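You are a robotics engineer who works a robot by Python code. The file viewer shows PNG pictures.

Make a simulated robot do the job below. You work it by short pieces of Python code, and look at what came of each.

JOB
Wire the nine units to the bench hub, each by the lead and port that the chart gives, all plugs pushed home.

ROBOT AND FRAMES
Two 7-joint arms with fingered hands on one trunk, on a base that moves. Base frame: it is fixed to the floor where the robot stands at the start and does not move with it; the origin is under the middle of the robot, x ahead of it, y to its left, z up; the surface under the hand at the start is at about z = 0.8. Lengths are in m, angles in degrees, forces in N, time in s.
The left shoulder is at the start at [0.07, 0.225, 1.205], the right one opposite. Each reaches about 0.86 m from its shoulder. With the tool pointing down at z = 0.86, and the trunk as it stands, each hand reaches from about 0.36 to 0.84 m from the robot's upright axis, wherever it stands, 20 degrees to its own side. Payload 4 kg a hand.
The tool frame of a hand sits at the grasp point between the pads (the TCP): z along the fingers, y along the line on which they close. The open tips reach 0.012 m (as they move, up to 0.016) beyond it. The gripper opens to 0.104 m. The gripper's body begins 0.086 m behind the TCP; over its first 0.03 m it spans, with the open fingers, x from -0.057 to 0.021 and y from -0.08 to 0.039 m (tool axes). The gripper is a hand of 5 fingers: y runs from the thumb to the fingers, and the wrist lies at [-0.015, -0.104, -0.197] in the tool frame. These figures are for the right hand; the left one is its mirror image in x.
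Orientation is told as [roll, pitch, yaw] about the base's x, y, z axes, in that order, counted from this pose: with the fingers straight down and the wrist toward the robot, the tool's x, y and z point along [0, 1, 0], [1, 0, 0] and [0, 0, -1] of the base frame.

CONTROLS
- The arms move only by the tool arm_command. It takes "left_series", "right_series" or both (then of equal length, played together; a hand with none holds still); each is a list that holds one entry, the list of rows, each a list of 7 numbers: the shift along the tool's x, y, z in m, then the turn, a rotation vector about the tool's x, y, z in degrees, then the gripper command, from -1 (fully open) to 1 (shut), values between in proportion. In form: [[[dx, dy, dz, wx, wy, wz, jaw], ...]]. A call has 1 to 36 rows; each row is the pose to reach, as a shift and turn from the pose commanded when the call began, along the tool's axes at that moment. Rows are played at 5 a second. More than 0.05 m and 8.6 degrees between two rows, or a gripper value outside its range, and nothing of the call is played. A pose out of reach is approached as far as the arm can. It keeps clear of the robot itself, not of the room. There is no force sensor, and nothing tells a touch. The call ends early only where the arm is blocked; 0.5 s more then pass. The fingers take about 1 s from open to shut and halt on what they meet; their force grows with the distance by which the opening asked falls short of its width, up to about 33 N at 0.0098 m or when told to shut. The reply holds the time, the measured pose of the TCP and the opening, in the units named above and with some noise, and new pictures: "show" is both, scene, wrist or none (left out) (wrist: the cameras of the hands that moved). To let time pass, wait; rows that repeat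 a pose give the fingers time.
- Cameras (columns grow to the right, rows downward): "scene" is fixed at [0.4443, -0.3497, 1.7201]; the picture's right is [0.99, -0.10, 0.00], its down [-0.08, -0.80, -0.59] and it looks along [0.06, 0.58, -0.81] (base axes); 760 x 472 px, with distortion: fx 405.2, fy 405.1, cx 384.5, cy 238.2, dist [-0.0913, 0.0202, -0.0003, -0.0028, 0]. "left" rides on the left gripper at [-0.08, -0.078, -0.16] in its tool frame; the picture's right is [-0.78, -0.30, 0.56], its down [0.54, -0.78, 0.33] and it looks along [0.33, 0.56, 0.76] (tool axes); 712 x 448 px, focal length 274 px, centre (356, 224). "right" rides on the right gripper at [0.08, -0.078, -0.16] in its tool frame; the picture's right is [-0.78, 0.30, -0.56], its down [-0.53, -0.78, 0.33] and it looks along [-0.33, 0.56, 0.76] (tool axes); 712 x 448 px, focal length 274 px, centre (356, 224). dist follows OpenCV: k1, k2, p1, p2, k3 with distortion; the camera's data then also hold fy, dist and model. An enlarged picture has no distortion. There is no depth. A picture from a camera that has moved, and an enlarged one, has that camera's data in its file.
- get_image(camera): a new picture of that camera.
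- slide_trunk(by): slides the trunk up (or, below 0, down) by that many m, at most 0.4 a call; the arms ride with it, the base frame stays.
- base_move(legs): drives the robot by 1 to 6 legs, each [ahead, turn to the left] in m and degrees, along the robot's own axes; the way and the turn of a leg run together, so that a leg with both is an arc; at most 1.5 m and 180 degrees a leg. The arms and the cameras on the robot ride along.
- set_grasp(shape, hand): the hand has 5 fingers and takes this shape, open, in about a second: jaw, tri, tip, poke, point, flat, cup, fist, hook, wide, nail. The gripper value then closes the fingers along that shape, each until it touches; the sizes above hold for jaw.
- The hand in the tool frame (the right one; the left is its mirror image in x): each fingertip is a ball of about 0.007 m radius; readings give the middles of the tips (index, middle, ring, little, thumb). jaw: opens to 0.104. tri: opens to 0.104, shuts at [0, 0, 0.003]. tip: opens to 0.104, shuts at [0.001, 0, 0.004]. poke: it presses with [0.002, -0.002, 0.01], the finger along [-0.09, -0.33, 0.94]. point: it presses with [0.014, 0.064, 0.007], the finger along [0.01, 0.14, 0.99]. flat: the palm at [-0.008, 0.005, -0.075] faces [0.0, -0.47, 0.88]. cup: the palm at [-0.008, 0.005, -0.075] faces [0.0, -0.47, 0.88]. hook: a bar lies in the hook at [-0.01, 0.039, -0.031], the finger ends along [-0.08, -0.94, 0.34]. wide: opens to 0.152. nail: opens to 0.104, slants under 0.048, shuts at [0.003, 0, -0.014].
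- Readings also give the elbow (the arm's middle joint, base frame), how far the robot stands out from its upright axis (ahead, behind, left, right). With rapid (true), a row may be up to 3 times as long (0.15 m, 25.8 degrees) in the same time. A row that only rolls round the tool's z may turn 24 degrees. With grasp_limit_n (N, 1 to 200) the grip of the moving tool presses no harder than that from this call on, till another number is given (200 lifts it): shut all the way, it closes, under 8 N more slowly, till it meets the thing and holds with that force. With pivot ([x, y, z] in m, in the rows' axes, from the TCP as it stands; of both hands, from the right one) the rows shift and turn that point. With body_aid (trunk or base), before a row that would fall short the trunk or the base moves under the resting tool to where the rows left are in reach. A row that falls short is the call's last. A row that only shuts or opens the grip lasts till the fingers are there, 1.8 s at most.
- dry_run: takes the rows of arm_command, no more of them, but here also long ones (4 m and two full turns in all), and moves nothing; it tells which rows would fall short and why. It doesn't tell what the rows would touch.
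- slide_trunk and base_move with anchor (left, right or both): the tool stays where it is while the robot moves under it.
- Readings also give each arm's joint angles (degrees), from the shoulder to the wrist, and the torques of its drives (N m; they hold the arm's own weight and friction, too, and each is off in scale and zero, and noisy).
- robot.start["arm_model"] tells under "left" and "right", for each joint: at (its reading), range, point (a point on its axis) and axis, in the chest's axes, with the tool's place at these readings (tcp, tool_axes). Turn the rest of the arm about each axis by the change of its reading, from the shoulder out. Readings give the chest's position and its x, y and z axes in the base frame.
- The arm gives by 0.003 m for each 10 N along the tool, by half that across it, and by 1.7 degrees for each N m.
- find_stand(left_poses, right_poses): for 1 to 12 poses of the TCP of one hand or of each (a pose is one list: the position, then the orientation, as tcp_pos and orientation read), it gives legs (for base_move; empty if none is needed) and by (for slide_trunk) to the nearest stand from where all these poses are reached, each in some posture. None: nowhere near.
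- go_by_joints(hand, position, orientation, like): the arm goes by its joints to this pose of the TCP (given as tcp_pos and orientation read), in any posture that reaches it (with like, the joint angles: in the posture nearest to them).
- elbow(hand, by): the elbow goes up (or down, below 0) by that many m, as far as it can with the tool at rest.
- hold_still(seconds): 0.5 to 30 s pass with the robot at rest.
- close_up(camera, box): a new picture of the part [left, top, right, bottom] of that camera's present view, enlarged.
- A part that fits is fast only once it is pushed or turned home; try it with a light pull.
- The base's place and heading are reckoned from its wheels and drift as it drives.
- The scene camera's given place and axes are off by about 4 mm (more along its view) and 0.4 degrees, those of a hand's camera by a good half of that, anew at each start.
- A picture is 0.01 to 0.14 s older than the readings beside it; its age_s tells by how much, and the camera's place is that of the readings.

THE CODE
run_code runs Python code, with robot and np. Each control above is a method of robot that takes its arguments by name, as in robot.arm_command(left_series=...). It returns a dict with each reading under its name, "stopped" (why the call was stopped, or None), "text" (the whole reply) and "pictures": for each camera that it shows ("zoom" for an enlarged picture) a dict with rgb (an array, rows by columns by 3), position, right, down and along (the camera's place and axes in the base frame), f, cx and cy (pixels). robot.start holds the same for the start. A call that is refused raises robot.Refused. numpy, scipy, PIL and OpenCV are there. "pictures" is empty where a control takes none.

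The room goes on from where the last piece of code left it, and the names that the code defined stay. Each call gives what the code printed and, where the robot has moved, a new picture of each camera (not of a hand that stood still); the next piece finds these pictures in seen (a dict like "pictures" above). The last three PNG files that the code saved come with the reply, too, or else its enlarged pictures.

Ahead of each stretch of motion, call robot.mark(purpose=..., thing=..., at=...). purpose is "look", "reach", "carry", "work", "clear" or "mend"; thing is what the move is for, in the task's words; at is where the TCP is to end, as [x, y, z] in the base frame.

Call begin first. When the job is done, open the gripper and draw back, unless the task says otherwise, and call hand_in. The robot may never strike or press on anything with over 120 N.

Request:
begin()

```text
The code runs in /workdir/runs/start0.
clock: 0.0
left_tcp_pos: [0.3615, 0.4205, 1.1266]
left_orientation: [0.0, 0.0, 0.0]
left_opening: 0.1038
left_shape: jaw
left_fingertips: [[-0.0061, 0.0575, 0.0027], [0.0106, 0.0588, 0.0038], [0.0276, 0.0597, 0.0001], [0.0429, 0.0572, -0.019], [-0.0004, -0.0591, 0.0025]]
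left_joint angles: [57.6, 117.1, -41.9, 130.4, 98.8, -59.9, 23.6]
left_joint torques: [1.75, 6.71, 6.53, -2.82, -0.26, 0.85, 0.01]
left_elbow: [-0.0396, 0.5258, 1.2909]
right_tcp_pos: [0.4387, 0.0486, 1.0652]
right_orientation: [0.0, -0.1, 0.0]
right_opening: 0.1036
right_shape: jaw
right_fingertips: [[0.0058, 0.0584, 0.0028], [-0.0114, 0.0597, 0.0044], [-0.0283, 0.0592, 0.0002], [-0.0431, 0.0571, -0.019], [-0.0001, -0.0588, 0.0024]]
right_joint angles: [105.0, 11.5, -92.4, 115.9, -112.4, 93.4, -75.8]
right_joint torques: [20.82, 2.67, 9.57, -1.24, -1.09, 0.24, 0.03]
right_elbow: [0.3869, -0.2716, 1.288]
trunk travel left (down, up): [-0.7, 0.24]
robot x, y, heading: [0.0008, 0.0011, -0.2]
stands out: [0.514, 0.27, 0.599, 0.331]
chest position: [0.0002, 0.001, 1.2052]
chest axes: [[1.0, 0.0, -0.0001], [0.0, 1.0, -0.0002], [0.0001, 0.0002, 1.0]]
at 0 s; pictures: scene, right, left
```

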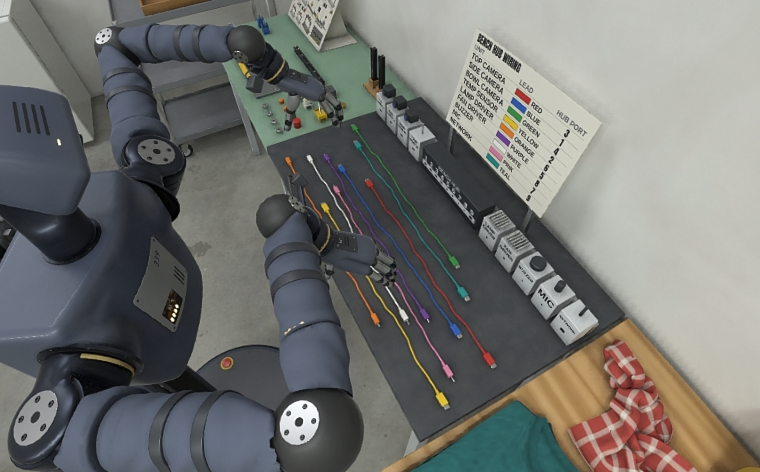

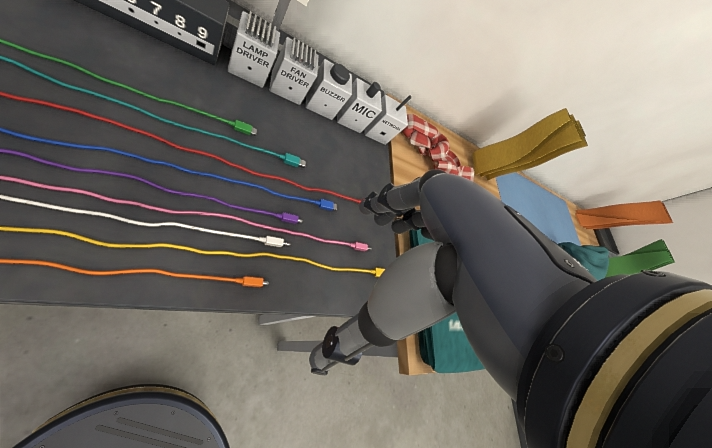

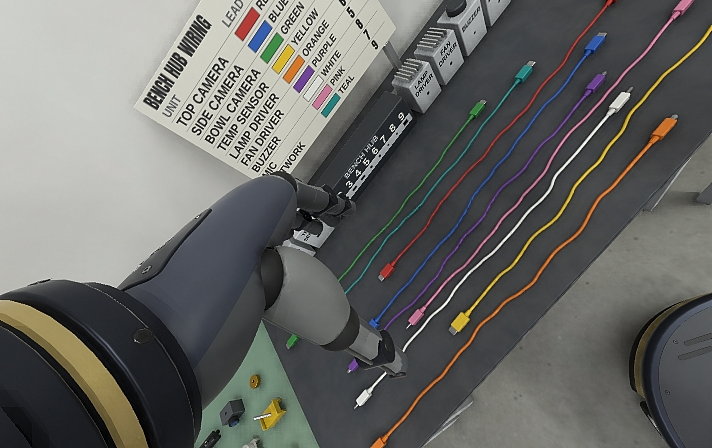

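```python
import json
print({k:(v if k not in('pictures','text') else None) for k,v in robot.start.items()})
print(robot.start['text'])
for c,p in robot.start['pictures'].items():
    print(c,{k:(v if k!='rgb' else v.shape) for k,v in p.items()})
r=robot.close_up(camera='scene',box=[440,20,620,230])
print(r['text'])
r=robot.close_up(camera='scene',box=[360,70,520,230])
r=robot.close_up(camera='scene',box=[460,190,620,360])
```

```text
{'stopped': None, 'text': None, 'clock': 0.0, 'left_tcp_pos': [0.3615, 0.4205, 1.1266], 'left_orientation': [0.0, 0.0, 0.0], 'left_opening': 0.1038, 'left_shape': 'jaw', 'left_fingertips': [[-0.0061, 0.0575, 0.0027], [0.0106, 0.0588, 0.0038], [0.0276, 0.0597, 0.0001], [0.0429, 0.0572, -0.019], [-0.0004, -0.0591, 0.0025]], 'left_joint angles': [57.6, 117.1, -41.9, 130.4, 98.8, -59.9, 23.6], 'left_joint torques': [1.75, 6.71, 6.53, -2.82, -0.26, 0.85, 0.01], 'left_elbow': [-0.0396, 0.5258, 1.2909], 'right_tcp_pos': [0.4387, 0.0486, 1.0652], 'right_orientation': [0.0, -0.1, 0.0], 'right_opening': 0.1036, 'right_shape': 'jaw', 'right_fingertips': [[0.0058, 0.0584, 0.0028], [-0.0114, 0.0597, 0.0044], [-0.0283, 0.0592, 0.0002], [-0.0431, 0.0571, -0.019], [-0.0001, -0.0588, 0.0024]], 'right_joint angles': [105.0, 11.5, -92.4, 115.9, -112.4, 93.4, -75.8], 'right_joint torques': [20.82, 2.67, 9.57, -1.24, -1.09, 0.24, 0.03], 'right_elbow': [0.3869, -0.2716, 1.288], 'trunk travel left (down, up)': [-0.7, 0.24], 'robot x, y, heading': [0.0008, 0.0011, -0.2], 'stands out': [0.514, 0.27, 0.599, 0.331], 'chest position': [0.0002, 0.001, 1.2052], 'chest axes': [[1.0, 0.0, -0.0001], [0.0, 1.0, -0.0002], [0.0001, 0.0002, 1.0]], 'pictures': None, 'arm_model': {'left': {'at': [57.57, 117.1, -41.89, 130.37, 98.85, -59.91, 23.56], 'range': [[-66.0, 170.0], [-23.0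, 147.0], [-147.0, 147.0], [2.0, 144.0], [-164.0, 164.0], [-115.0, 115.0], [-172.0, 172.0]], 'point': [[0.0698, 0.1548, 0.0001], [0.0698, 0.2248, 0.0001], [0.0318, 0.3129, 0.0243], [-0.0391, 0.5246, 0.087], [0.0595, 0.5079, 0.1024], [0.2567, 0.4352, 0.1188], [0.2899, 0.4353, 0.0749]], 'axis': [[0.0, -1.0, -0.0002], [0.5361, -0.0002, 0.8441], [0.3846, -0.8901, -0.2444], [0.2014, 0.3394, -0.9188], [-0.9355, 0.3448, -0.0777], [-0.3179, -0.917, -0.241], [-0.6026, -0.0008, 0.7981]], 'slides': [False, False, False, False, False, False, False], 'tcp': [0.3614, 0.4204, -0.0783], 'tool_axes': [[-0.0012, 1.0, 0.0001], [1.0, 0.0012, 0.001], [0.001, 0.0001, -1.0]]}, 'right': {'at': [104.95, 11.46, -92.38, 115.86, -112.39, 93.36, -75.81], 'range': [[-66.0, 170.0], [-23.0, 147.0], [-147.0, 147.0], [2.0, 144.0], [-164.0, 164.0], [-115.0, 115.0], [-172.0, 172.0]], 'point': [[0.0698, -0.1552, 0.0], [0.0698, -0.2252, 0.0], [0.1636, -0.2449, 0.0251], [0.3863, -0.2712, 0.0837], [0.3823, -0.1703, 0.0785], [0.3336, 0.0337, 0.0573], [0.3667, 0.0338, 0.0134]], 'axis': [[0.0, -1.0, -0.0002], [0.2582, 0.0002, -0.9661], [0.9468, -0.1988, 0.253], [-0.25, 0.0406, 0.9674], [-0.2308, 0.9678, -0.1002], [-0.7742, -0.245, -0.5835], [0.6018, 0.0002, -0.7986]], 'slides': [False, False, False, False, False, False, False], 'tcp': [0.4381, 0.0488, -0.1399], 'tool_axes': [[-0.0001, 1.0, 0.0002], [1.0, 0.0001, 0.0], [0.0, 0.0002, -1.0]]}}}
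clock: 0.0
left_tcp_pos: [0.3615, 0.4205, 1.1266]
left_orientation: [0.0, 0.0, 0.0]
left_opening: 0.1038
left_shape: jaw
left_fingertips: [[-0.0061, 0.0575, 0.0027], [0.0106, 0.0588, 0.0038], [0.0276, 0.0597, 0.0001], [0.0429, 0.0572, -0.019], [-0.0004, -0.0591, 0.0025]]
left_joint angles: [57.6, 117.1, -41.9, 130.4, 98.8, -59.9, 23.6]
left_joint torques: [1.75, 6.71, 6.53, -2.82, -0.26, 0.85, 0.01]
left_elbow: [-0.0396, 0.5258, 1.2909]
right_tcp_pos: [0.4387, 0.0486, 1.0652]
right_orientation: [0.0, -0.1, 0.0]
right_opening: 0.1036
right_shape: jaw
right_fingertips: [[0.0058, 0.0584, 0.0028], [-0.0114, 0.0597, 0.0044], [-0.0283, 0.0592, 0.0002], [-0.0431, 0.0571, -0.019], [-0.0001, -0.0588, 0.0024]]
right_joint angles: [105.0, 11.5, -92.4, 115.9, -112.4, 93.4, -75.8]
right_joint torques: [20.82, 2.67, 9.57, -1.24, -1.09, 0.24, 0.03]
right_elbow: [0.3869, -0.2716, 1.288]
trunk travel left (down, up): [-0.7, 0.24]
robot x, y, heading: [0.0008, 0.0011, -0.2]
stands out: [0.514, 0.27, 0.599, 0.331]
chest position: [0.0002, 0.001, 1.2052]
chest axes: [[1.0, 0.0, -0.0001], [0.0, 1.0, -0.0002], [0.0001, 0.0002, 1.0]]
scene {'position': array([ 0.4443, -0.3497,  1.7201]), 'right': array([ 0.9946, -0.1039,  0.    ]), 'down': array([-0.0841, -0.8047, -0.5877]), 'along': array([ 0.0611,  0.5845, -0.8091]), 'f': 405.2, 'cx': 384.5, 'cy': 238.2, 'fy': 405.1, 'dist': array([-0.0913,  0.0202, -0.0003, -0.0028,  0.    ]), 'model': 'radial', 'age_s': 0.117, 'rgb': (472, 760, 3)}
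right {'position': array([0.3607, 0.1295, 1.2239]), 'right': array([ 0.2959, -0.7763,  0.5566]), 'down': array([-0.778 , -0.5339, -0.3311]), 'along': array([ 0.5542, -0.3351, -0.7619]), 'f': 273.6, 'cx': 356.0, 'cy': 224.0, 'age_s': 0.12, 'rgb': (448, 712, 3)}
left {'position': array([0.2838, 0.3395, 1.2862]), 'right': array([-0.2938, -0.7771, -0.5567]), 'down': array([-0.7778,  0.5328, -0.3333]), 'along': array([ 0.5556,  0.335 , -0.7609]), 'f': 273.6, 'cx': 356.0, 'cy': 224.0, 'age_s': 0.12, 'rgb': (448, 712, 3)}
2.12 times; it has an f, cx and cy of its own
at 0 s; pictures: 002_zoom.png, 003_zoom.png, 004_zoom.png
```

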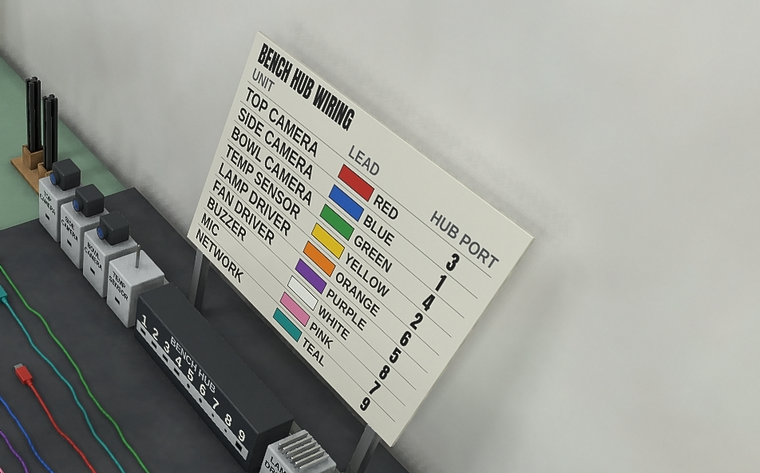

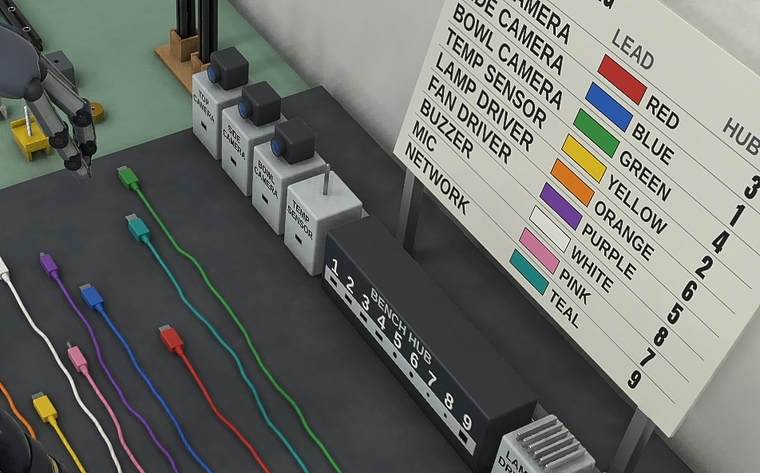

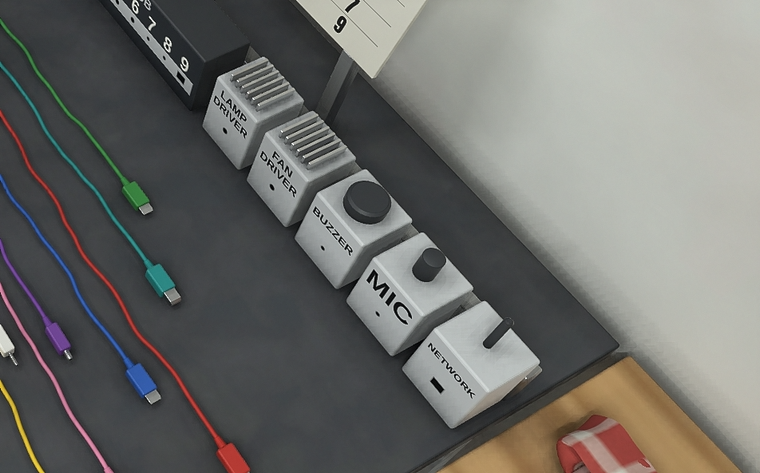

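```python
import cv2, os
from PIL import Image
print(os.getcwd(), os.listdir('.'))
def save(img,name): Image.fromarray(np.ascontiguousarray(img)).save(name)
r=robot.close_up(camera='left',box=[130,0,420,190]); zl1=r['pictures']['zoom']
r=robot.close_up(camera='left',box=[300,70,460,230]); zl2=r['pictures']['zoom']
r=robot.close_up(camera='scene',box=[410,140,500,230]); zs1=r['pictures']['zoom']
print({k:(v if k!='rgb' else v.shape) for k,v in zs1.items()})
```

```text
/workdir/runs/start0 ['now.json', '.link', '.new', '.mark', '.shown', 'printed.txt', 'pics']
{'position': array([ 0.4443, -0.3497,  1.7201]), 'right': array([ 0.9946, -0.1039,  0.    ]), 'down': array([-0.0841, -0.8047, -0.5877]), 'along': array([ 0.0611,  0.5845, -0.8091]), 'f': 2094.7, 'cx': 10.6, 'cy': 514.9, 'age_s': 0.117, 'rgb': (473, 760, 3)}
at 0 s; pictures: 005_zoom.png, 006_zoom.png, 007_zoom.png
```

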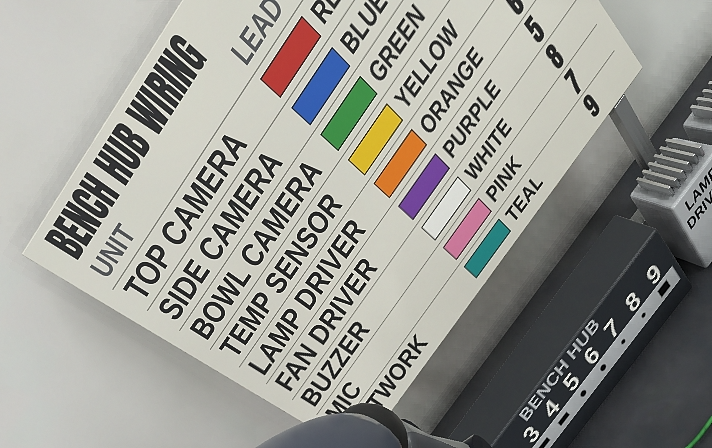

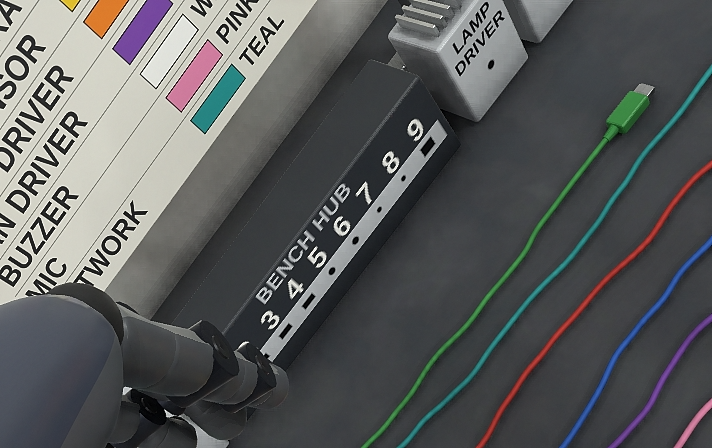

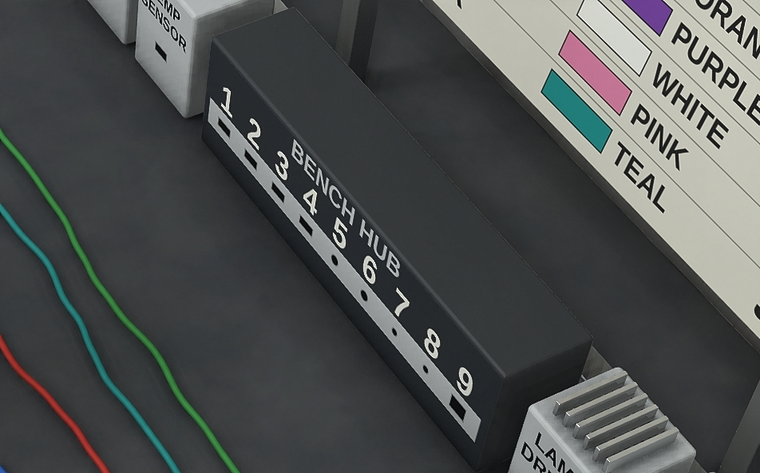

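```python
r=robot.close_up(camera='scene',box=[275,115,395,190]); zsA=r['pictures']['zoom']
r=robot.close_up(camera='scene',box=[365,245,505,335]); zsB=r['pictures']['zoom']
r=robot.close_up(camera='scene',box=[395,330,525,415]); zsC=r['pictures']['zoom']
```

```text
at 0 s; pictures: 008_zoom.png, 009_zoom.png, 010_zoom.png
```

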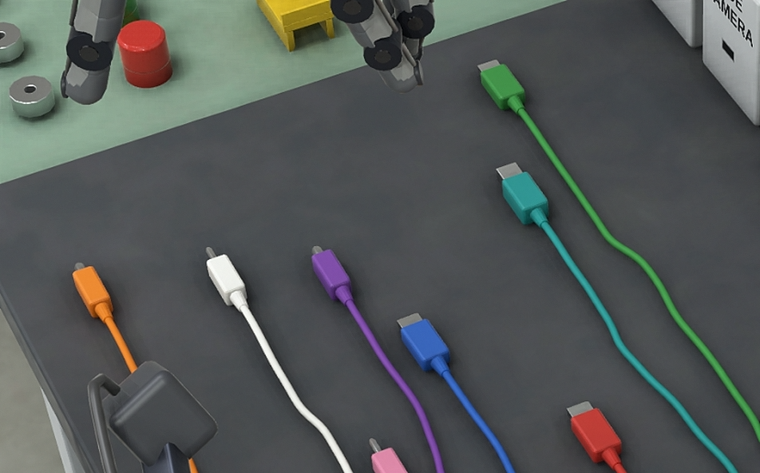

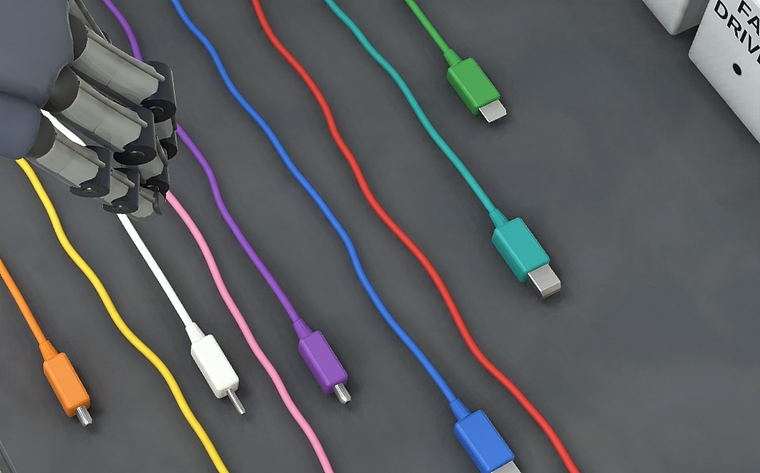

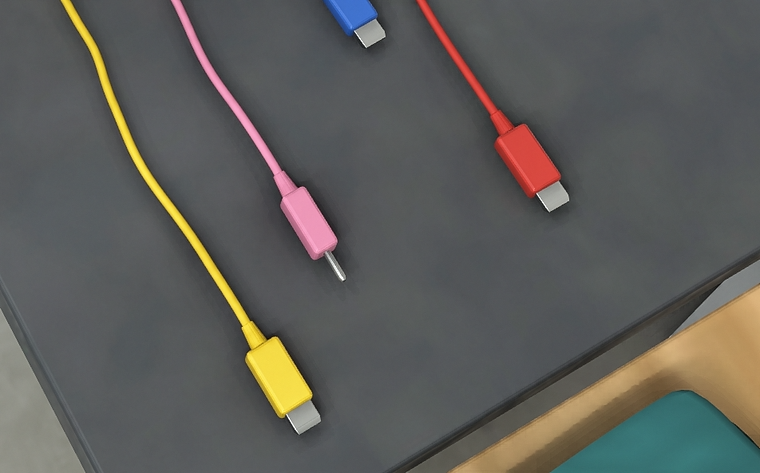

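```python
r=robot.close_up(camera='right',box=[220,110,400,300]); zrA=r['pictures']['zoom']
r=robot.close_up(camera='left',box=[280,250,480,448]); zlA=r['pictures']['zoom']
r=robot.close_up(camera='left',box=[460,0,712,160]); zlB=r['pictures']['zoom']
```

```text
at 0 s; pictures: 011_zoom.png, 012_zoom.png, 013_zoom.png
```

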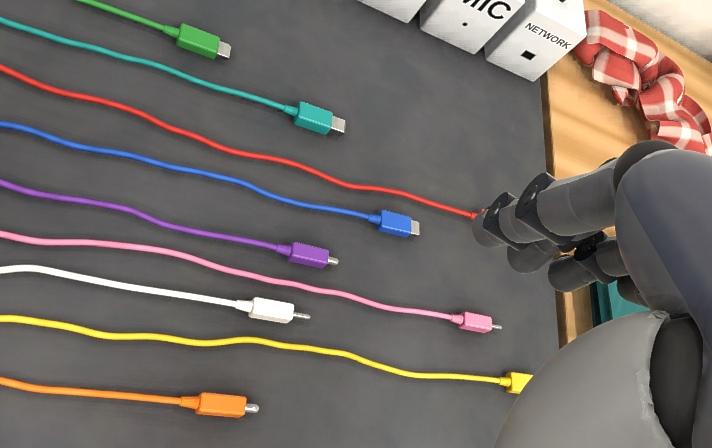

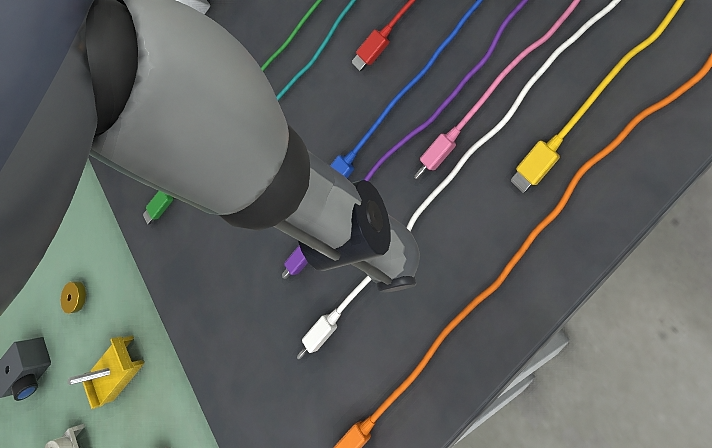

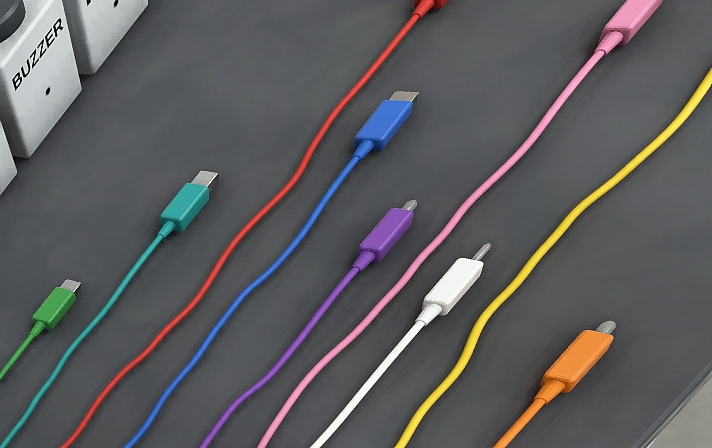

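```python
open('lib.py','w').write('''
import numpy as np, cv2
from PIL import Image
from scipy.spatial.transform import Rotation as Rot
def save(img,name): Image.fromarray(np.ascontiguousarray(img)).save(name)
def camR(p):
    R=np.array([p['right'],p['down'],p['along']],float)
    u,s,vt=np.linalg.svd(R); return u@vt
def proj(p,X):
    X=np.asarray(X,float); sh=X.shape[:-1]; X=X.reshape(-1,3)
    c=(X-np.asarray(p['position']))@camR(p).T
    x=c[:,0]/c[:,2]; y=c[:,1]/c[:,2]
    if p.get('dist') is not None:
        k1,k2,p1,p2,k3=p['dist']; r2=x*x+y*y; rad=1+k1*r2+k2*r2**2+k3*r2**3
        x,y=x*rad+2*p1*x*y+p2*(r2+2*x*x), y*rad+p1*(r2+2*y*y)+2*p2*x*y
    uv=np.stack([p['f']*x+p['cx'],p.get('fy',p['f'])*y+p['cy']],-1)
    uv[c[:,2]<=0.005]=-1e5
    return uv.reshape(sh+(2,))
def ray(p,uv):
    u,v=uv
    x=(u-p['cx'])/p['f']; y=(v-p['cy'])/p.get('fy',p['f'])
    if p.get('dist') is not None:
        K=np.array([[p['f'],0,p['cx']],[0,p.get('fy',p['f']),p['cy']],[0,0,1]])
        x,y=cv2.undistortPointsIter(np.array([[[u,v]]],float),K,np.array(p['dist'],float),None,None,(3,50,1e-10))[0,0]
    d=np.array([x,y,1.])@camR(p); return np.asarray(p['position'],float),d/np.linalg.norm(d)
def onz(p,uv,z):
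    o,d=ray(p,uv); return o+d*(z-o[2])/d[2]
def onplane(p,uv,P0,n):
    o,d=ray(p,uv); return o+d*((np.asarray(P0)-o)@n)/(d@n)
def tri(*obs):
    A=np.zeros((3,3)); b=np.zeros(3); rs=[ray(p,uv) for p,uv in obs]
    for o,d in rs:
        M=np.eye(3)-np.outer(d,d); A+=M; b+=M@o
    X=np.linalg.solve(A,b)
    return X,[round(float(np.linalg.norm(np.cross(X-o,d))),4) for o,d in rs]
def warp(p,O,ex,ey,W,H,res):
    # pixel (i,j) -> O+ex*i*res+ey*j*res
    i,j=np.meshgrid(np.arange(W),np.arange(H))
    X=np.asarray(O)+i[...,None]*res*np.asarray(ex)+j[...,None]*res*np.asarray(ey)
    uv=proj(p,X).astype(np.float32)
    return cv2.remap(np.ascontiguousarray(p['rgb']),uv[...,0],uv[...,1],cv2.INTER_CUBIC)
''')
exec(open('lib.py').read())
P0=robot.start['pictures']
S,L,Rr=P0['scene'],P0['left'],P0['right']
# same points in several cameras
print('green R tip',tri((zsB,(496,117)),(zrA,(229,52)),(zlB,(73,281))))
print('teal R tip',tri((zsB,(551,289)),(zrA,(344,126)),(zlB,(209,173))))
print('purple R tip',tri((zsB,(346,399)),(zrA,(338,262)),(zlB,(413,202))))
print('white R tip',tri((zsB,(242,411)),(zrA,(309,316)),(zlB,(489,245))))
print('orange R tip',tri((zsB,(87,421)),(zrA,(258,409)),(zlB,(611,323))))
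print('white L tip',tri((zsA,(209,249)),(zlA,(299,357))))
print('purple L tip',tri((zsA,(315,248)),(zlA,(284,276))))
print('red L tip',tri((zsA,(578,405)),(zlA,(356,67))))
for uv in [(268,148),(420,440),(626,315),(419,97)]: print(onz(S,uv,0.8))
img=warp(S,[1.1,0.9,0.8],[0,-1,0],[-1,0,0],1300,900,0.001)
save(img,'top.png')
```

```text
green R tip (array([0.69902869, 0.19174351, 0.81398059]), [0.0033, 0.0015, 0.003])
teal R tip (array([0.70413568, 0.09257428, 0.81590844]), [0.0032, 0.0016, 0.002])
purple R tip (array([0.59673098, 0.04657763, 0.81419073]), [0.0027, 0.002, 0.0017])
white R tip (array([0.54794308, 0.04610603, 0.81348945]), [0.0029, 0.0025, 0.0009])
orange R tip (array([0.47603055, 0.04802326, 0.81340081]), [0.0028, 0.0025, 0.0012])
white L tip (array([0.29808457, 0.67399338, 0.81181577]), [0.0027, 0.0027])
purple L tip (array([0.35423165, 0.6653998 , 0.81565994]), [0.003, 0.003])
red L tip (array([0.48298894, 0.54101533, 0.81088426]), [0.0024, 0.0024])
[0.16086016 0.73178214 0.8       ]
[ 0.53406447 -0.21334455  0.8       ]
[1.10312749 0.0094875  0.8       ]
[0.71464605 0.96421793 0.8       ]
at 0 s; pictures: top.png
```

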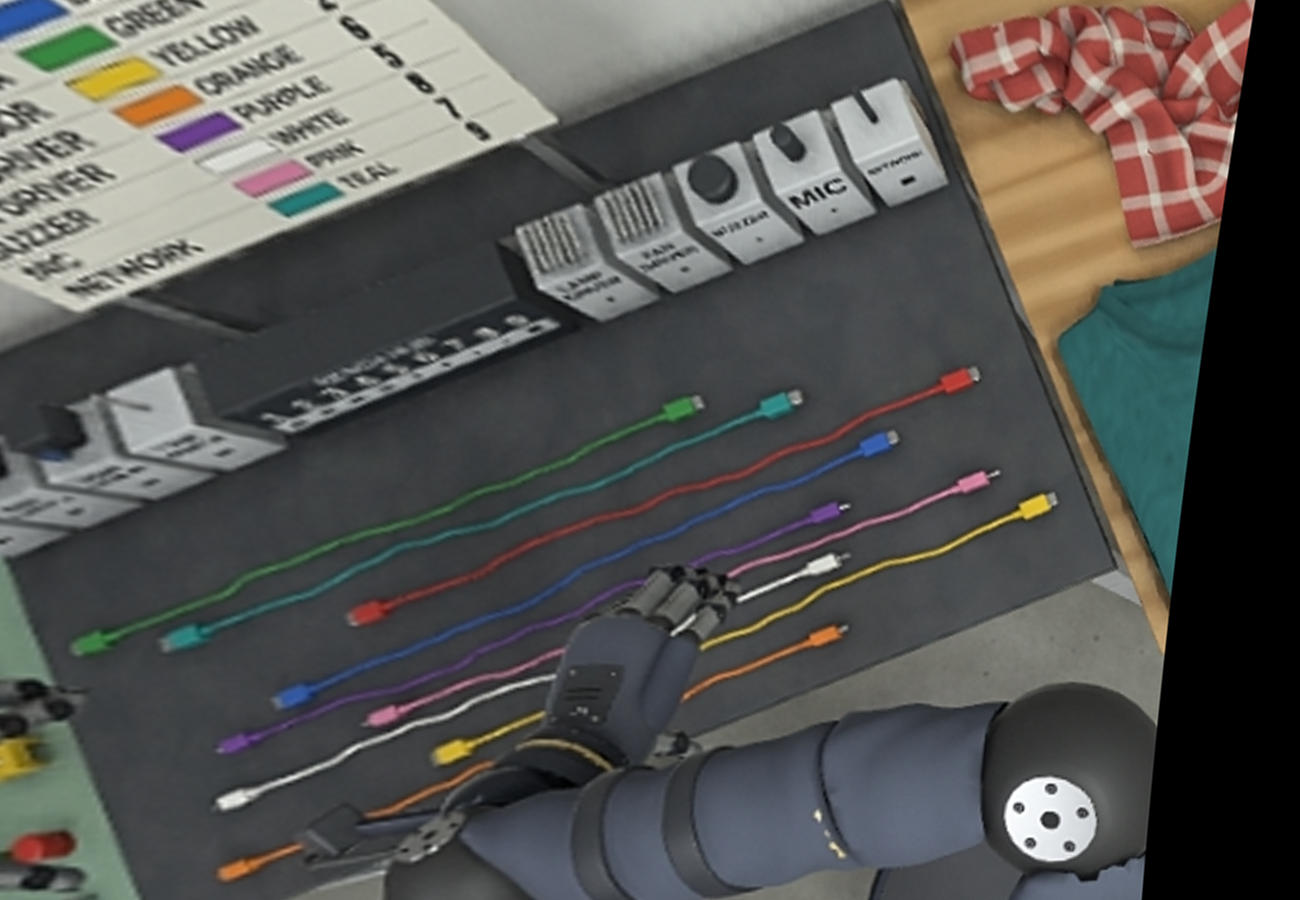

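```python
r=robot.close_up(camera='right',box=[110,0,290,100]); zrH=r['pictures']['zoom']
r=robot.close_up(camera='right',box=[260,35,420,150]); zrU=r['pictures']['zoom']
r=robot.close_up(camera='scene',box=[360,80,450,165]); zsU=r['pictures']['zoom']
```

```text
at 0 s; pictures: 014_zoom.png, 015_zoom.png, 016_zoom.png
```

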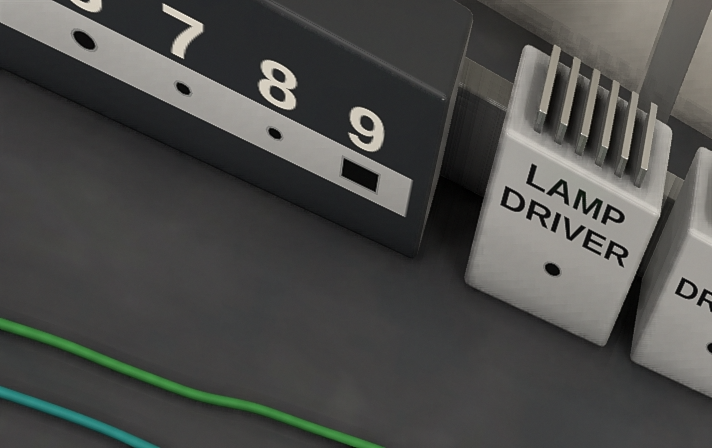

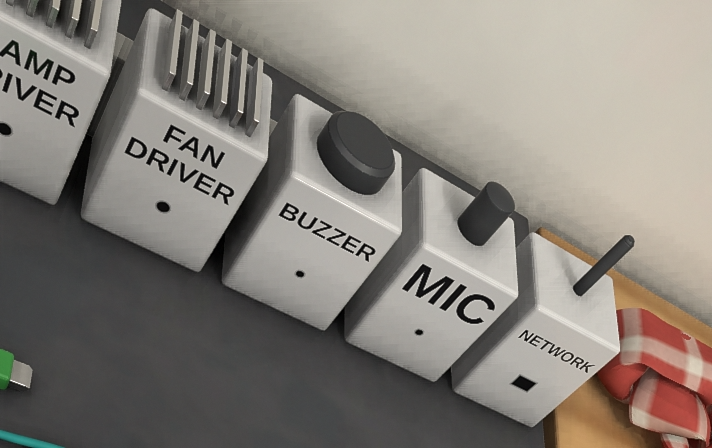

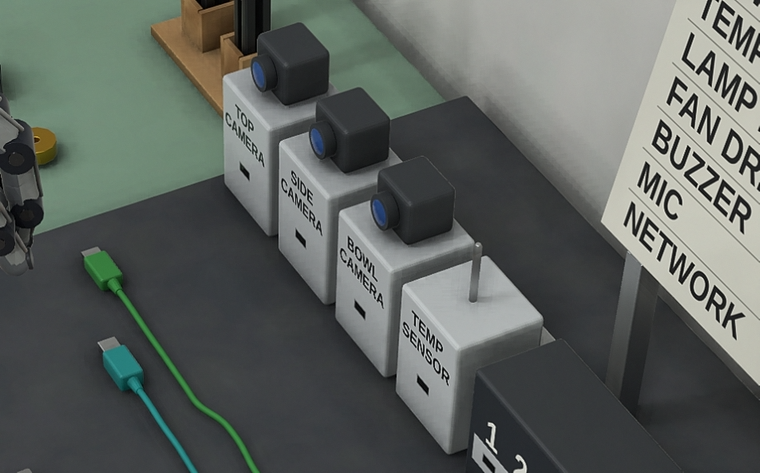

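```python
r=robot.close_up(camera='scene',box=[470,205,610,345]); zsV=r['pictures']['zoom']
r=robot.close_up(camera='left',box=[395,0,515,120]); zlU=r['pictures']['zoom']
r=robot.close_up(camera='left',box=[330,105,430,205]); zlH=r['pictures']['zoom']
```

```text
at 0 s; pictures: 017_zoom.png, 018_zoom.png, 019_zoom.png
```

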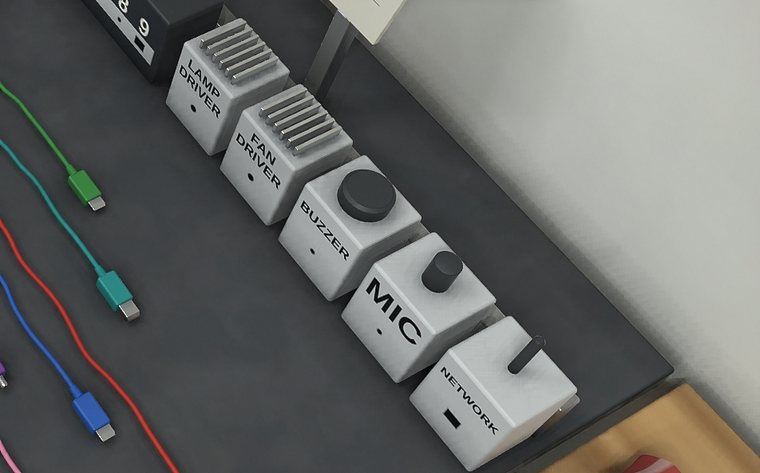

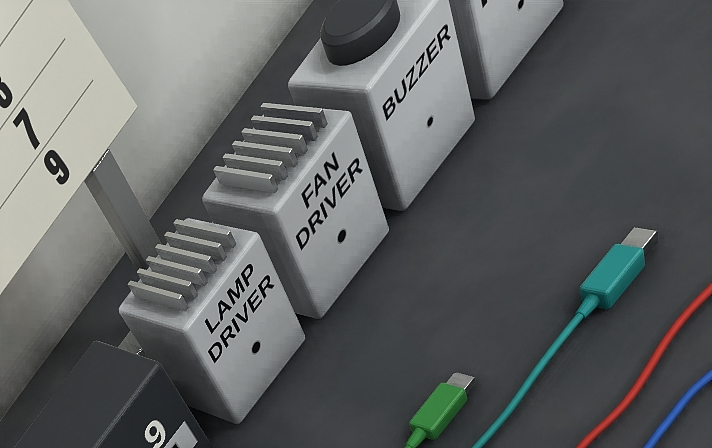

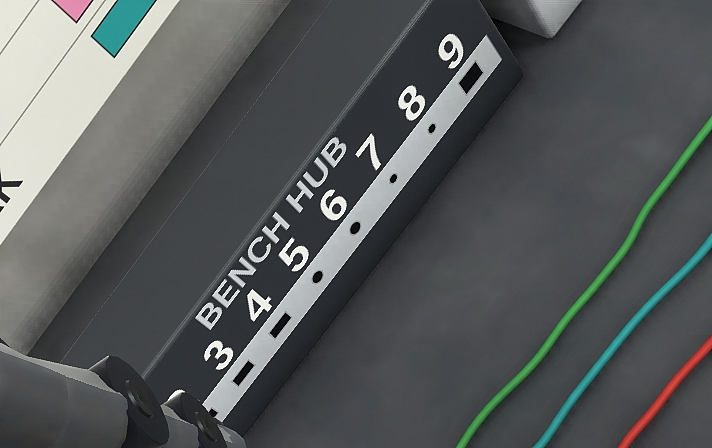

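```python
open('lib.py','a').write('''
from scipy import ndimage as ndi
from scipy.optimize import least_squares
def blob(p,uv,rad=22,frac=0.5):
    g=p['rgb'].astype(float).mean(2); u,v=int(round(uv[0])),int(round(uv[1]))
    y0,x0=max(0,v-rad),max(0,u-rad); w=g[y0:v+rad+1,x0:u+rad+1]
    dark=g[v-1:v+2,u-1:u+2].min(); br=np.percentile(w,80)
    m=w<dark+frac*(br-dark); lab,n=ndi.label(m)
    ys,xs=np.nonzero(lab); k=np.argmin((ys+y0-v)**2+(xs+x0-u)**2); l=lab[ys[k],xs[k]]
    ys,xs=np.nonzero(lab==l)
    return np.array([xs.mean()+x0,ys.mean()+y0]),len(xs)
''')
exec(open('lib.py').read())
obs={
'h1':[('s',zs1,(223,128))],'h2':[('s',zs1,(250,159))],
'h3':[('s',zs1,(278,192)),('l',zlH,(243,373))],
'h4':[('s',zs1,(306,225)),('l',zlH,(280,325))],
'h5':[('s',zs1,(334,260)),('l',zlH,(317,277))],
'h6':[('s',zs1,(364,296)),('l',zlH,(355,228)),('r',zrH,(84,40))],
'h7':[('s',zs1,(394,332)),('l',zlH,(393,178)),('r',zrH,(183,88))],
'h8':[('s',zs1,(425,369)),('l',zlH,(431,128)),('r',zrH,(275,133))],
'h9':[('s',zs1,(458,407)),('l',zlH,(470,78)),('r',zrH,(360,174))],
'lamp':[('s',zsV,(193,108)),('l',zlU,(256,347)),('r',zrH,(552,269))],
'fan':[('s',zsV,(250,177)),('l',zlU,(341,236)),('r',zrU,(163,207))],
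'buz':[('s',zsV,(312,251)),('l',zlU,(430,121)),('r',zrU,(299,274))],
'mic':[('s',zsV,(379,331)),('r',zrU,(418,332))],
'net':[('s',zsV,(452,418)),('r',zrU,(523,383))],
'top':[('s',zsU,(244,171))],'side':[('s',zsU,(300,238))],'bowl':[('s',zsU,(360,308))],'temp':[('s',zsU,(422,386))],
}
O2={}
for k,l in obs.items():
    O2[k]=[]
    for c,p,uv in l:
        b,n=blob(p,uv,frac=0.35); 
        if np.linalg.norm(b-uv)>2.5: print('?',k,c,b,uv,n); b=np.array(uv,float)
        O2[k].append((c,p,b))
    if len(l)>1: print(k,*tri(*[(p,b) for c,p,b in O2[k]]))
extra={'gR':[('s',zsB,(496,117)),('r',zrA,(229,52)),('l',zlB,(73,281))],
'tR':[('s',zsB,(551,289)),('r',zrA,(344,126)),('l',zlB,(209,173))],
'pR':[('s',zsB,(346,399)),('r',zrA,(338,262)),('l',zlB,(413,202))],
'wR':[('s',zsB,(242,411)),('r',zrA,(309,316)),('l',zlB,(489,245))],
'oR':[('s',zsB,(87,421)),('r',zrA,(258,409)),('l',zlB,(611,323))],
'wL':[('s',zsA,(209,249)),('l',zlA,(299,357))],'pL':[('s',zsA,(315,248)),('l',zlA,(284,276))]}
def adj(p,d):
    q=dict(p); R=Rot.from_rotvec(d[3:]).as_matrix(); M=camR(p)@R.T
    q['position']=np.asarray(p['position'])+d[:3]; q['right'],q['down'],q['along']=M; return q
names=list(O2); en=list(extra)
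def unpack(x):
    cams={'s':x[0:6],'l':x[6:12],'r':x[12:18]}; th,uh,zh,v1,pitch=x[18:23]
    U=np.array([np.cos(th),np.sin(th),0]); V=np.array([-np.sin(th),np.cos(th),0]); pts={}
    for i in range(9): pts['h%d'%(i+1)]=U*uh+V*(v1-pitch*i)+[0,0,zh]
    for i,k in enumerate(names[9:]): a=x[23+3*i:26+3*i]; pts[k]=U*a[0]+V*a[1]+[0,0,a[2]]
    for i,k in enumerate(en): pts[k]=x[50+3*i:53+3*i]
    return cams,pts
def res(x):
    cams,pts=unpack(x); r=[]
    for k,l in list(O2.items())+list(extra.items()):
        for c,p,b in l: r+=list((proj(adj(p,cams[c]),pts[k])-b)/(0.5 if k in O2 else 2.5))
    for c,s in zip('slr',(1,.6,.6)): r+=list(cams[c][:3]/(0.003*s))+list(cams[c][3:]/np.radians(0.3*s))
    a=x[23:50].reshape(9,3)
    r+=list((a[:,2]-a[:,2].mean())/0.0003)+list((a[:,0]-a[:,0].mean())/0.002)
    zz=np.array([pts[k][2] for k in('pR','wR','oR','wL','pL')]); r+=list((zz-zz.mean())/0.001)
    return np.array(r)
x0=np.r_[np.zeros(18),np.radians(21.5),.85,.84,.27,.03,np.array([[.85,v,.84] for v in(-.05,-.12,-.19,-.26,-.33,.55,.48,.41,.34)]).ravel(),np.ravel([tri(*[(p,b) for c,p,b in extra[k]])[0] for k in en])]
sol=least_squares(res,x0,x_scale='jac'); x=sol.x
np.set_printoptions(precision=4,suppress=True,linewidth=160)
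print(sol.cost,len(sol.fun)); print(x[:18].reshape(3,6)); print(np.degrees(x[18]),x[19:23]); 
for k,a in zip(names[9:],x[23:50].reshape(9,3)): print(k,a)
print(x[50:].reshape(-1,3))
cams0,pts0=unpack(x); xBA=x.copy()
```

```text
h3 [0.69211027 0.50526411 0.8399219 ] [0.0026, 0.0026]
h4 [0.70343301 0.47716844 0.83973129] [0.0026, 0.0026]
h5 [0.71486805 0.4489805  0.83949478] [0.0026, 0.0026]
h6 [0.72691074 0.41953815 0.83968529] [0.0028, 0.003, 0.0025]
h7 [0.73815876 0.39130818 0.83953556] [0.0028, 0.0031, 0.0024]
h8 [0.74938965 0.36301025 0.83956194] [0.0028, 0.003, 0.0022]
h9 [0.76060499 0.33480282 0.83950554] [0.0028, 0.0029, 0.0019]
lamp [0.78920082 0.26283637 0.83958876] [0.0026, 0.0029, 0.0016]
fan [0.81721495 0.19160982 0.83975105] [0.0026, 0.0027, 0.0011]
buz [0.84558531 0.12049622 0.83959255] [0.0024, 0.0025, 0.0005]
mic [0.87239668 0.0485154  0.83959912] [0.0013, 0.0013]
net [ 0.90125178 -0.02224211  0.83876245] [0.0013, 0.0013]
4.784124475037009 153
[[ 0.0009 -0.001   0.001   0.0009 -0.0034 -0.002 ]
 [ 0.0016 -0.0008 -0.0013  0.0009  0.0017  0.0007]
 [-0.0019  0.0012  0.001  -0.0005 -0.0009  0.0005]]
21.59319428623103 [0.8359 0.8357 0.277  0.0307]
lamp [ 0.8359 -0.0463  0.8358]
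fan [ 0.8358 -0.1235  0.8359]
buz [ 0.8358 -0.2006  0.8359]
mic [ 0.8358 -0.2778  0.8359]
net [ 0.8359 -0.3547  0.8358]
top [0.8357 0.5847 0.8359]
side [0.8358 0.5073 0.8359]
bowl [0.8357 0.4302 0.8359]
temp [0.8356 0.3531 0.8359]
[[0.7031 0.1929 0.8102]
 [0.7081 0.0929 0.8122]
 [0.5997 0.047  0.8109]
 [0.5503 0.0463 0.8108]
 [0.478  0.0485 0.8109]
 [0.3013 0.675  0.8108]
 [0.3576 0.6698 0.8108]]
at 0 s; pictures: none, as the robot has not moved
```

```python
TH=xBA[18]; U=np.array([np.cos(TH),np.sin(TH),0]); V=np.array([-np.sin(TH),np.cos(TH),0]); Z=np.array([0,0,1.])
B=np.array([U,V,Z]).T   # bench -> base
def b2w(a): return B@np.asarray(a,float)
def w2b(a): return np.asarray(a,float)@B
SC=lambda p: adj(p,cams0['s'])
def topview(p,u1,v1,z,W,H,res,grid=0.05):
    img=warp(p,b2w([u1,v1,z]),-V,-U,W,H,res).copy()
    if grid:
        for v in np.arange(np.ceil((v1-W*res)/grid)*grid,v1,grid):
            i=int(round((v1-v)/res)); cv2.line(img,(i,0),(i,8),(255,255,0),1); cv2.putText(img,'%.2f'%v,(i-16,20),0,0.35,(255,255,0),1)
        for u in np.arange(np.ceil((u1-H*res)/grid)*grid,u1,grid):
            j=int(round((u1-u)/res)); cv2.line(img,(0,j),(8,j),(255,255,0),1); cv2.putText(img,'%.2f'%u,(10,j+4),0,0.35,(255,255,0),1)
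    return img
save(topview(SC(S),1.05,0.7,0.811,1150,680,0.001),'top.png')
save(topview(adj(L,cams0['l']),1.05,0.7,0.811,1150,680,0.001),'topL.png')
```

```text
at 0 s; pictures: top.png, topL.png
```

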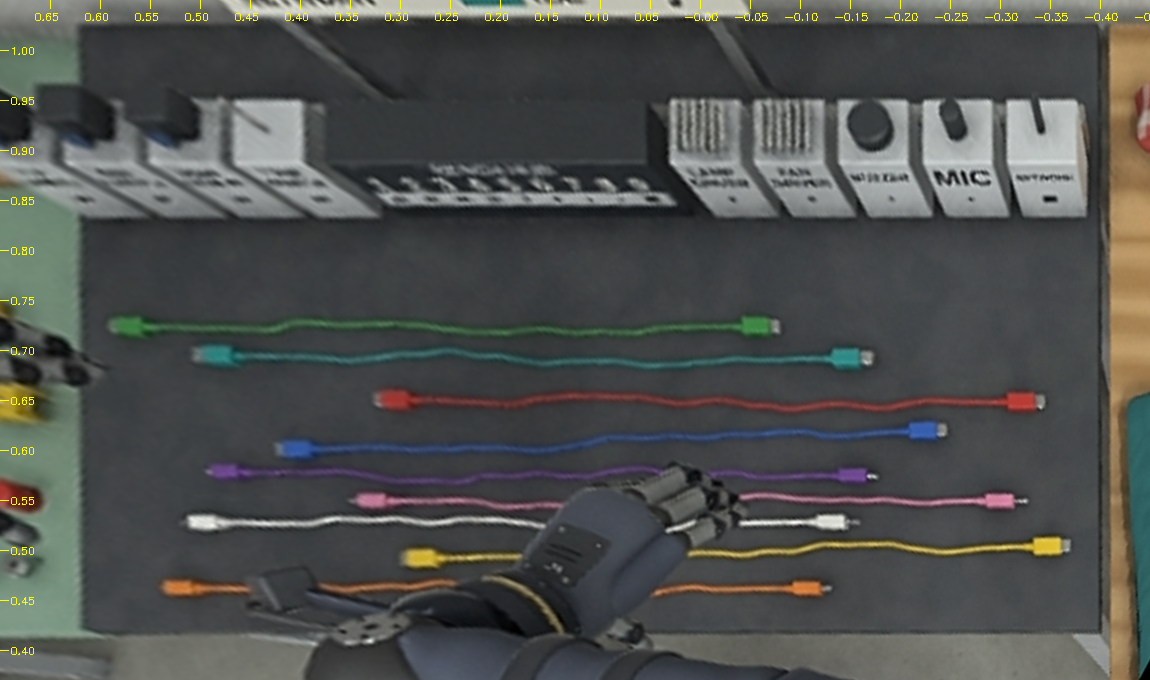

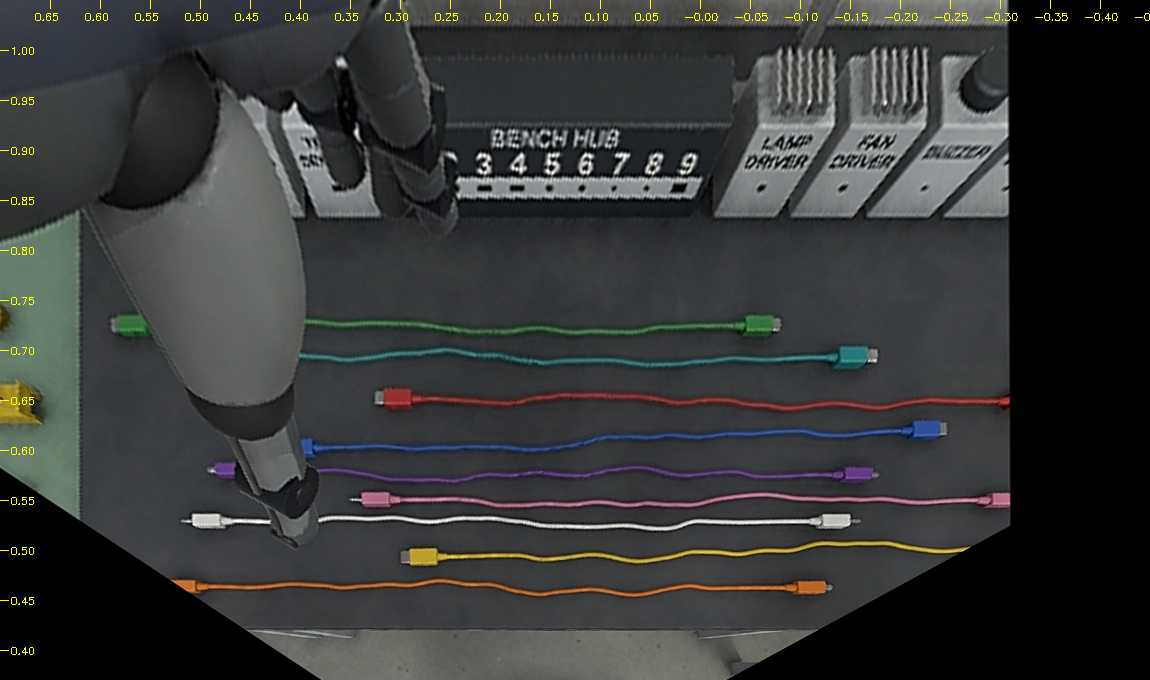

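```python
PL={'green':((0.724,0.570),(0.724,-0.058)),'teal':((0.695,0.483),(0.692,-0.148)),'red':((0.651,0.305),(0.649,-0.322)),'blue':((0.601,0.405),(0.620,-0.225)),
'purple':((0.579,0.476),(0.575,-0.153)),'pink':((0.550,0.327),(0.550,-0.300)),'white':((0.529,0.497),(0.529,-0.132)),'yellow':((0.493,0.278),(0.505,-0.348)),'orange':((0.463,0.520),(0.462,-0.108))}
def zoom_at(cam,p,X,mag=6):
    H,W=p['rgb'].shape[:2]; u,v=proj(p,X); w=W/mag/2; h=H/mag/2
    u=min(max(u,w),W-w); v=min(max(v,h),H-h)
    return robot.close_up(camera=cam,box=[int(round(u-w)),int(round(v-h)),int(round(u+w)),int(round(v+h))])['pictures']['zoom']
ZP={}
for col,ends in PL.items():
    for e,(u,v) in zip('LR',ends):
        X=b2w([u,v,0.811])
        for c,cam,p in(('s','scene',S),('l','left',L),('r','right',Rr)):
            uv=proj(p,X); H,W=p['rgb'].shape[:2]
            if 10<uv[0]<W-10 and 10<uv[1]<H-10: ZP[col,e,c]=zoom_at(cam,p,X)
def tile(p,u,v,z=0.816,res=0.00025,W=280,H=150):
    return warp(p,b2w([u+H*res/2,v+W*res/2,z]),-V,-U,W,H,res)
rows=[]
for col,ends in PL.items():
    row=[]
    for e,(u,v) in zip('LR',ends):
        for c in ('sl' if e=='L' else 'slr'):
            row.append(tile(adj(ZP[col,e,c],cams0[c]),u,v) if (col,e,c) in ZP else np.zeros((150,280,3),np.uint8))
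    rows.append(np.hstack(row))
save(np.vstack(rows),'plugs.png')
```

```text
at 0 s; pictures: plugs.png
```

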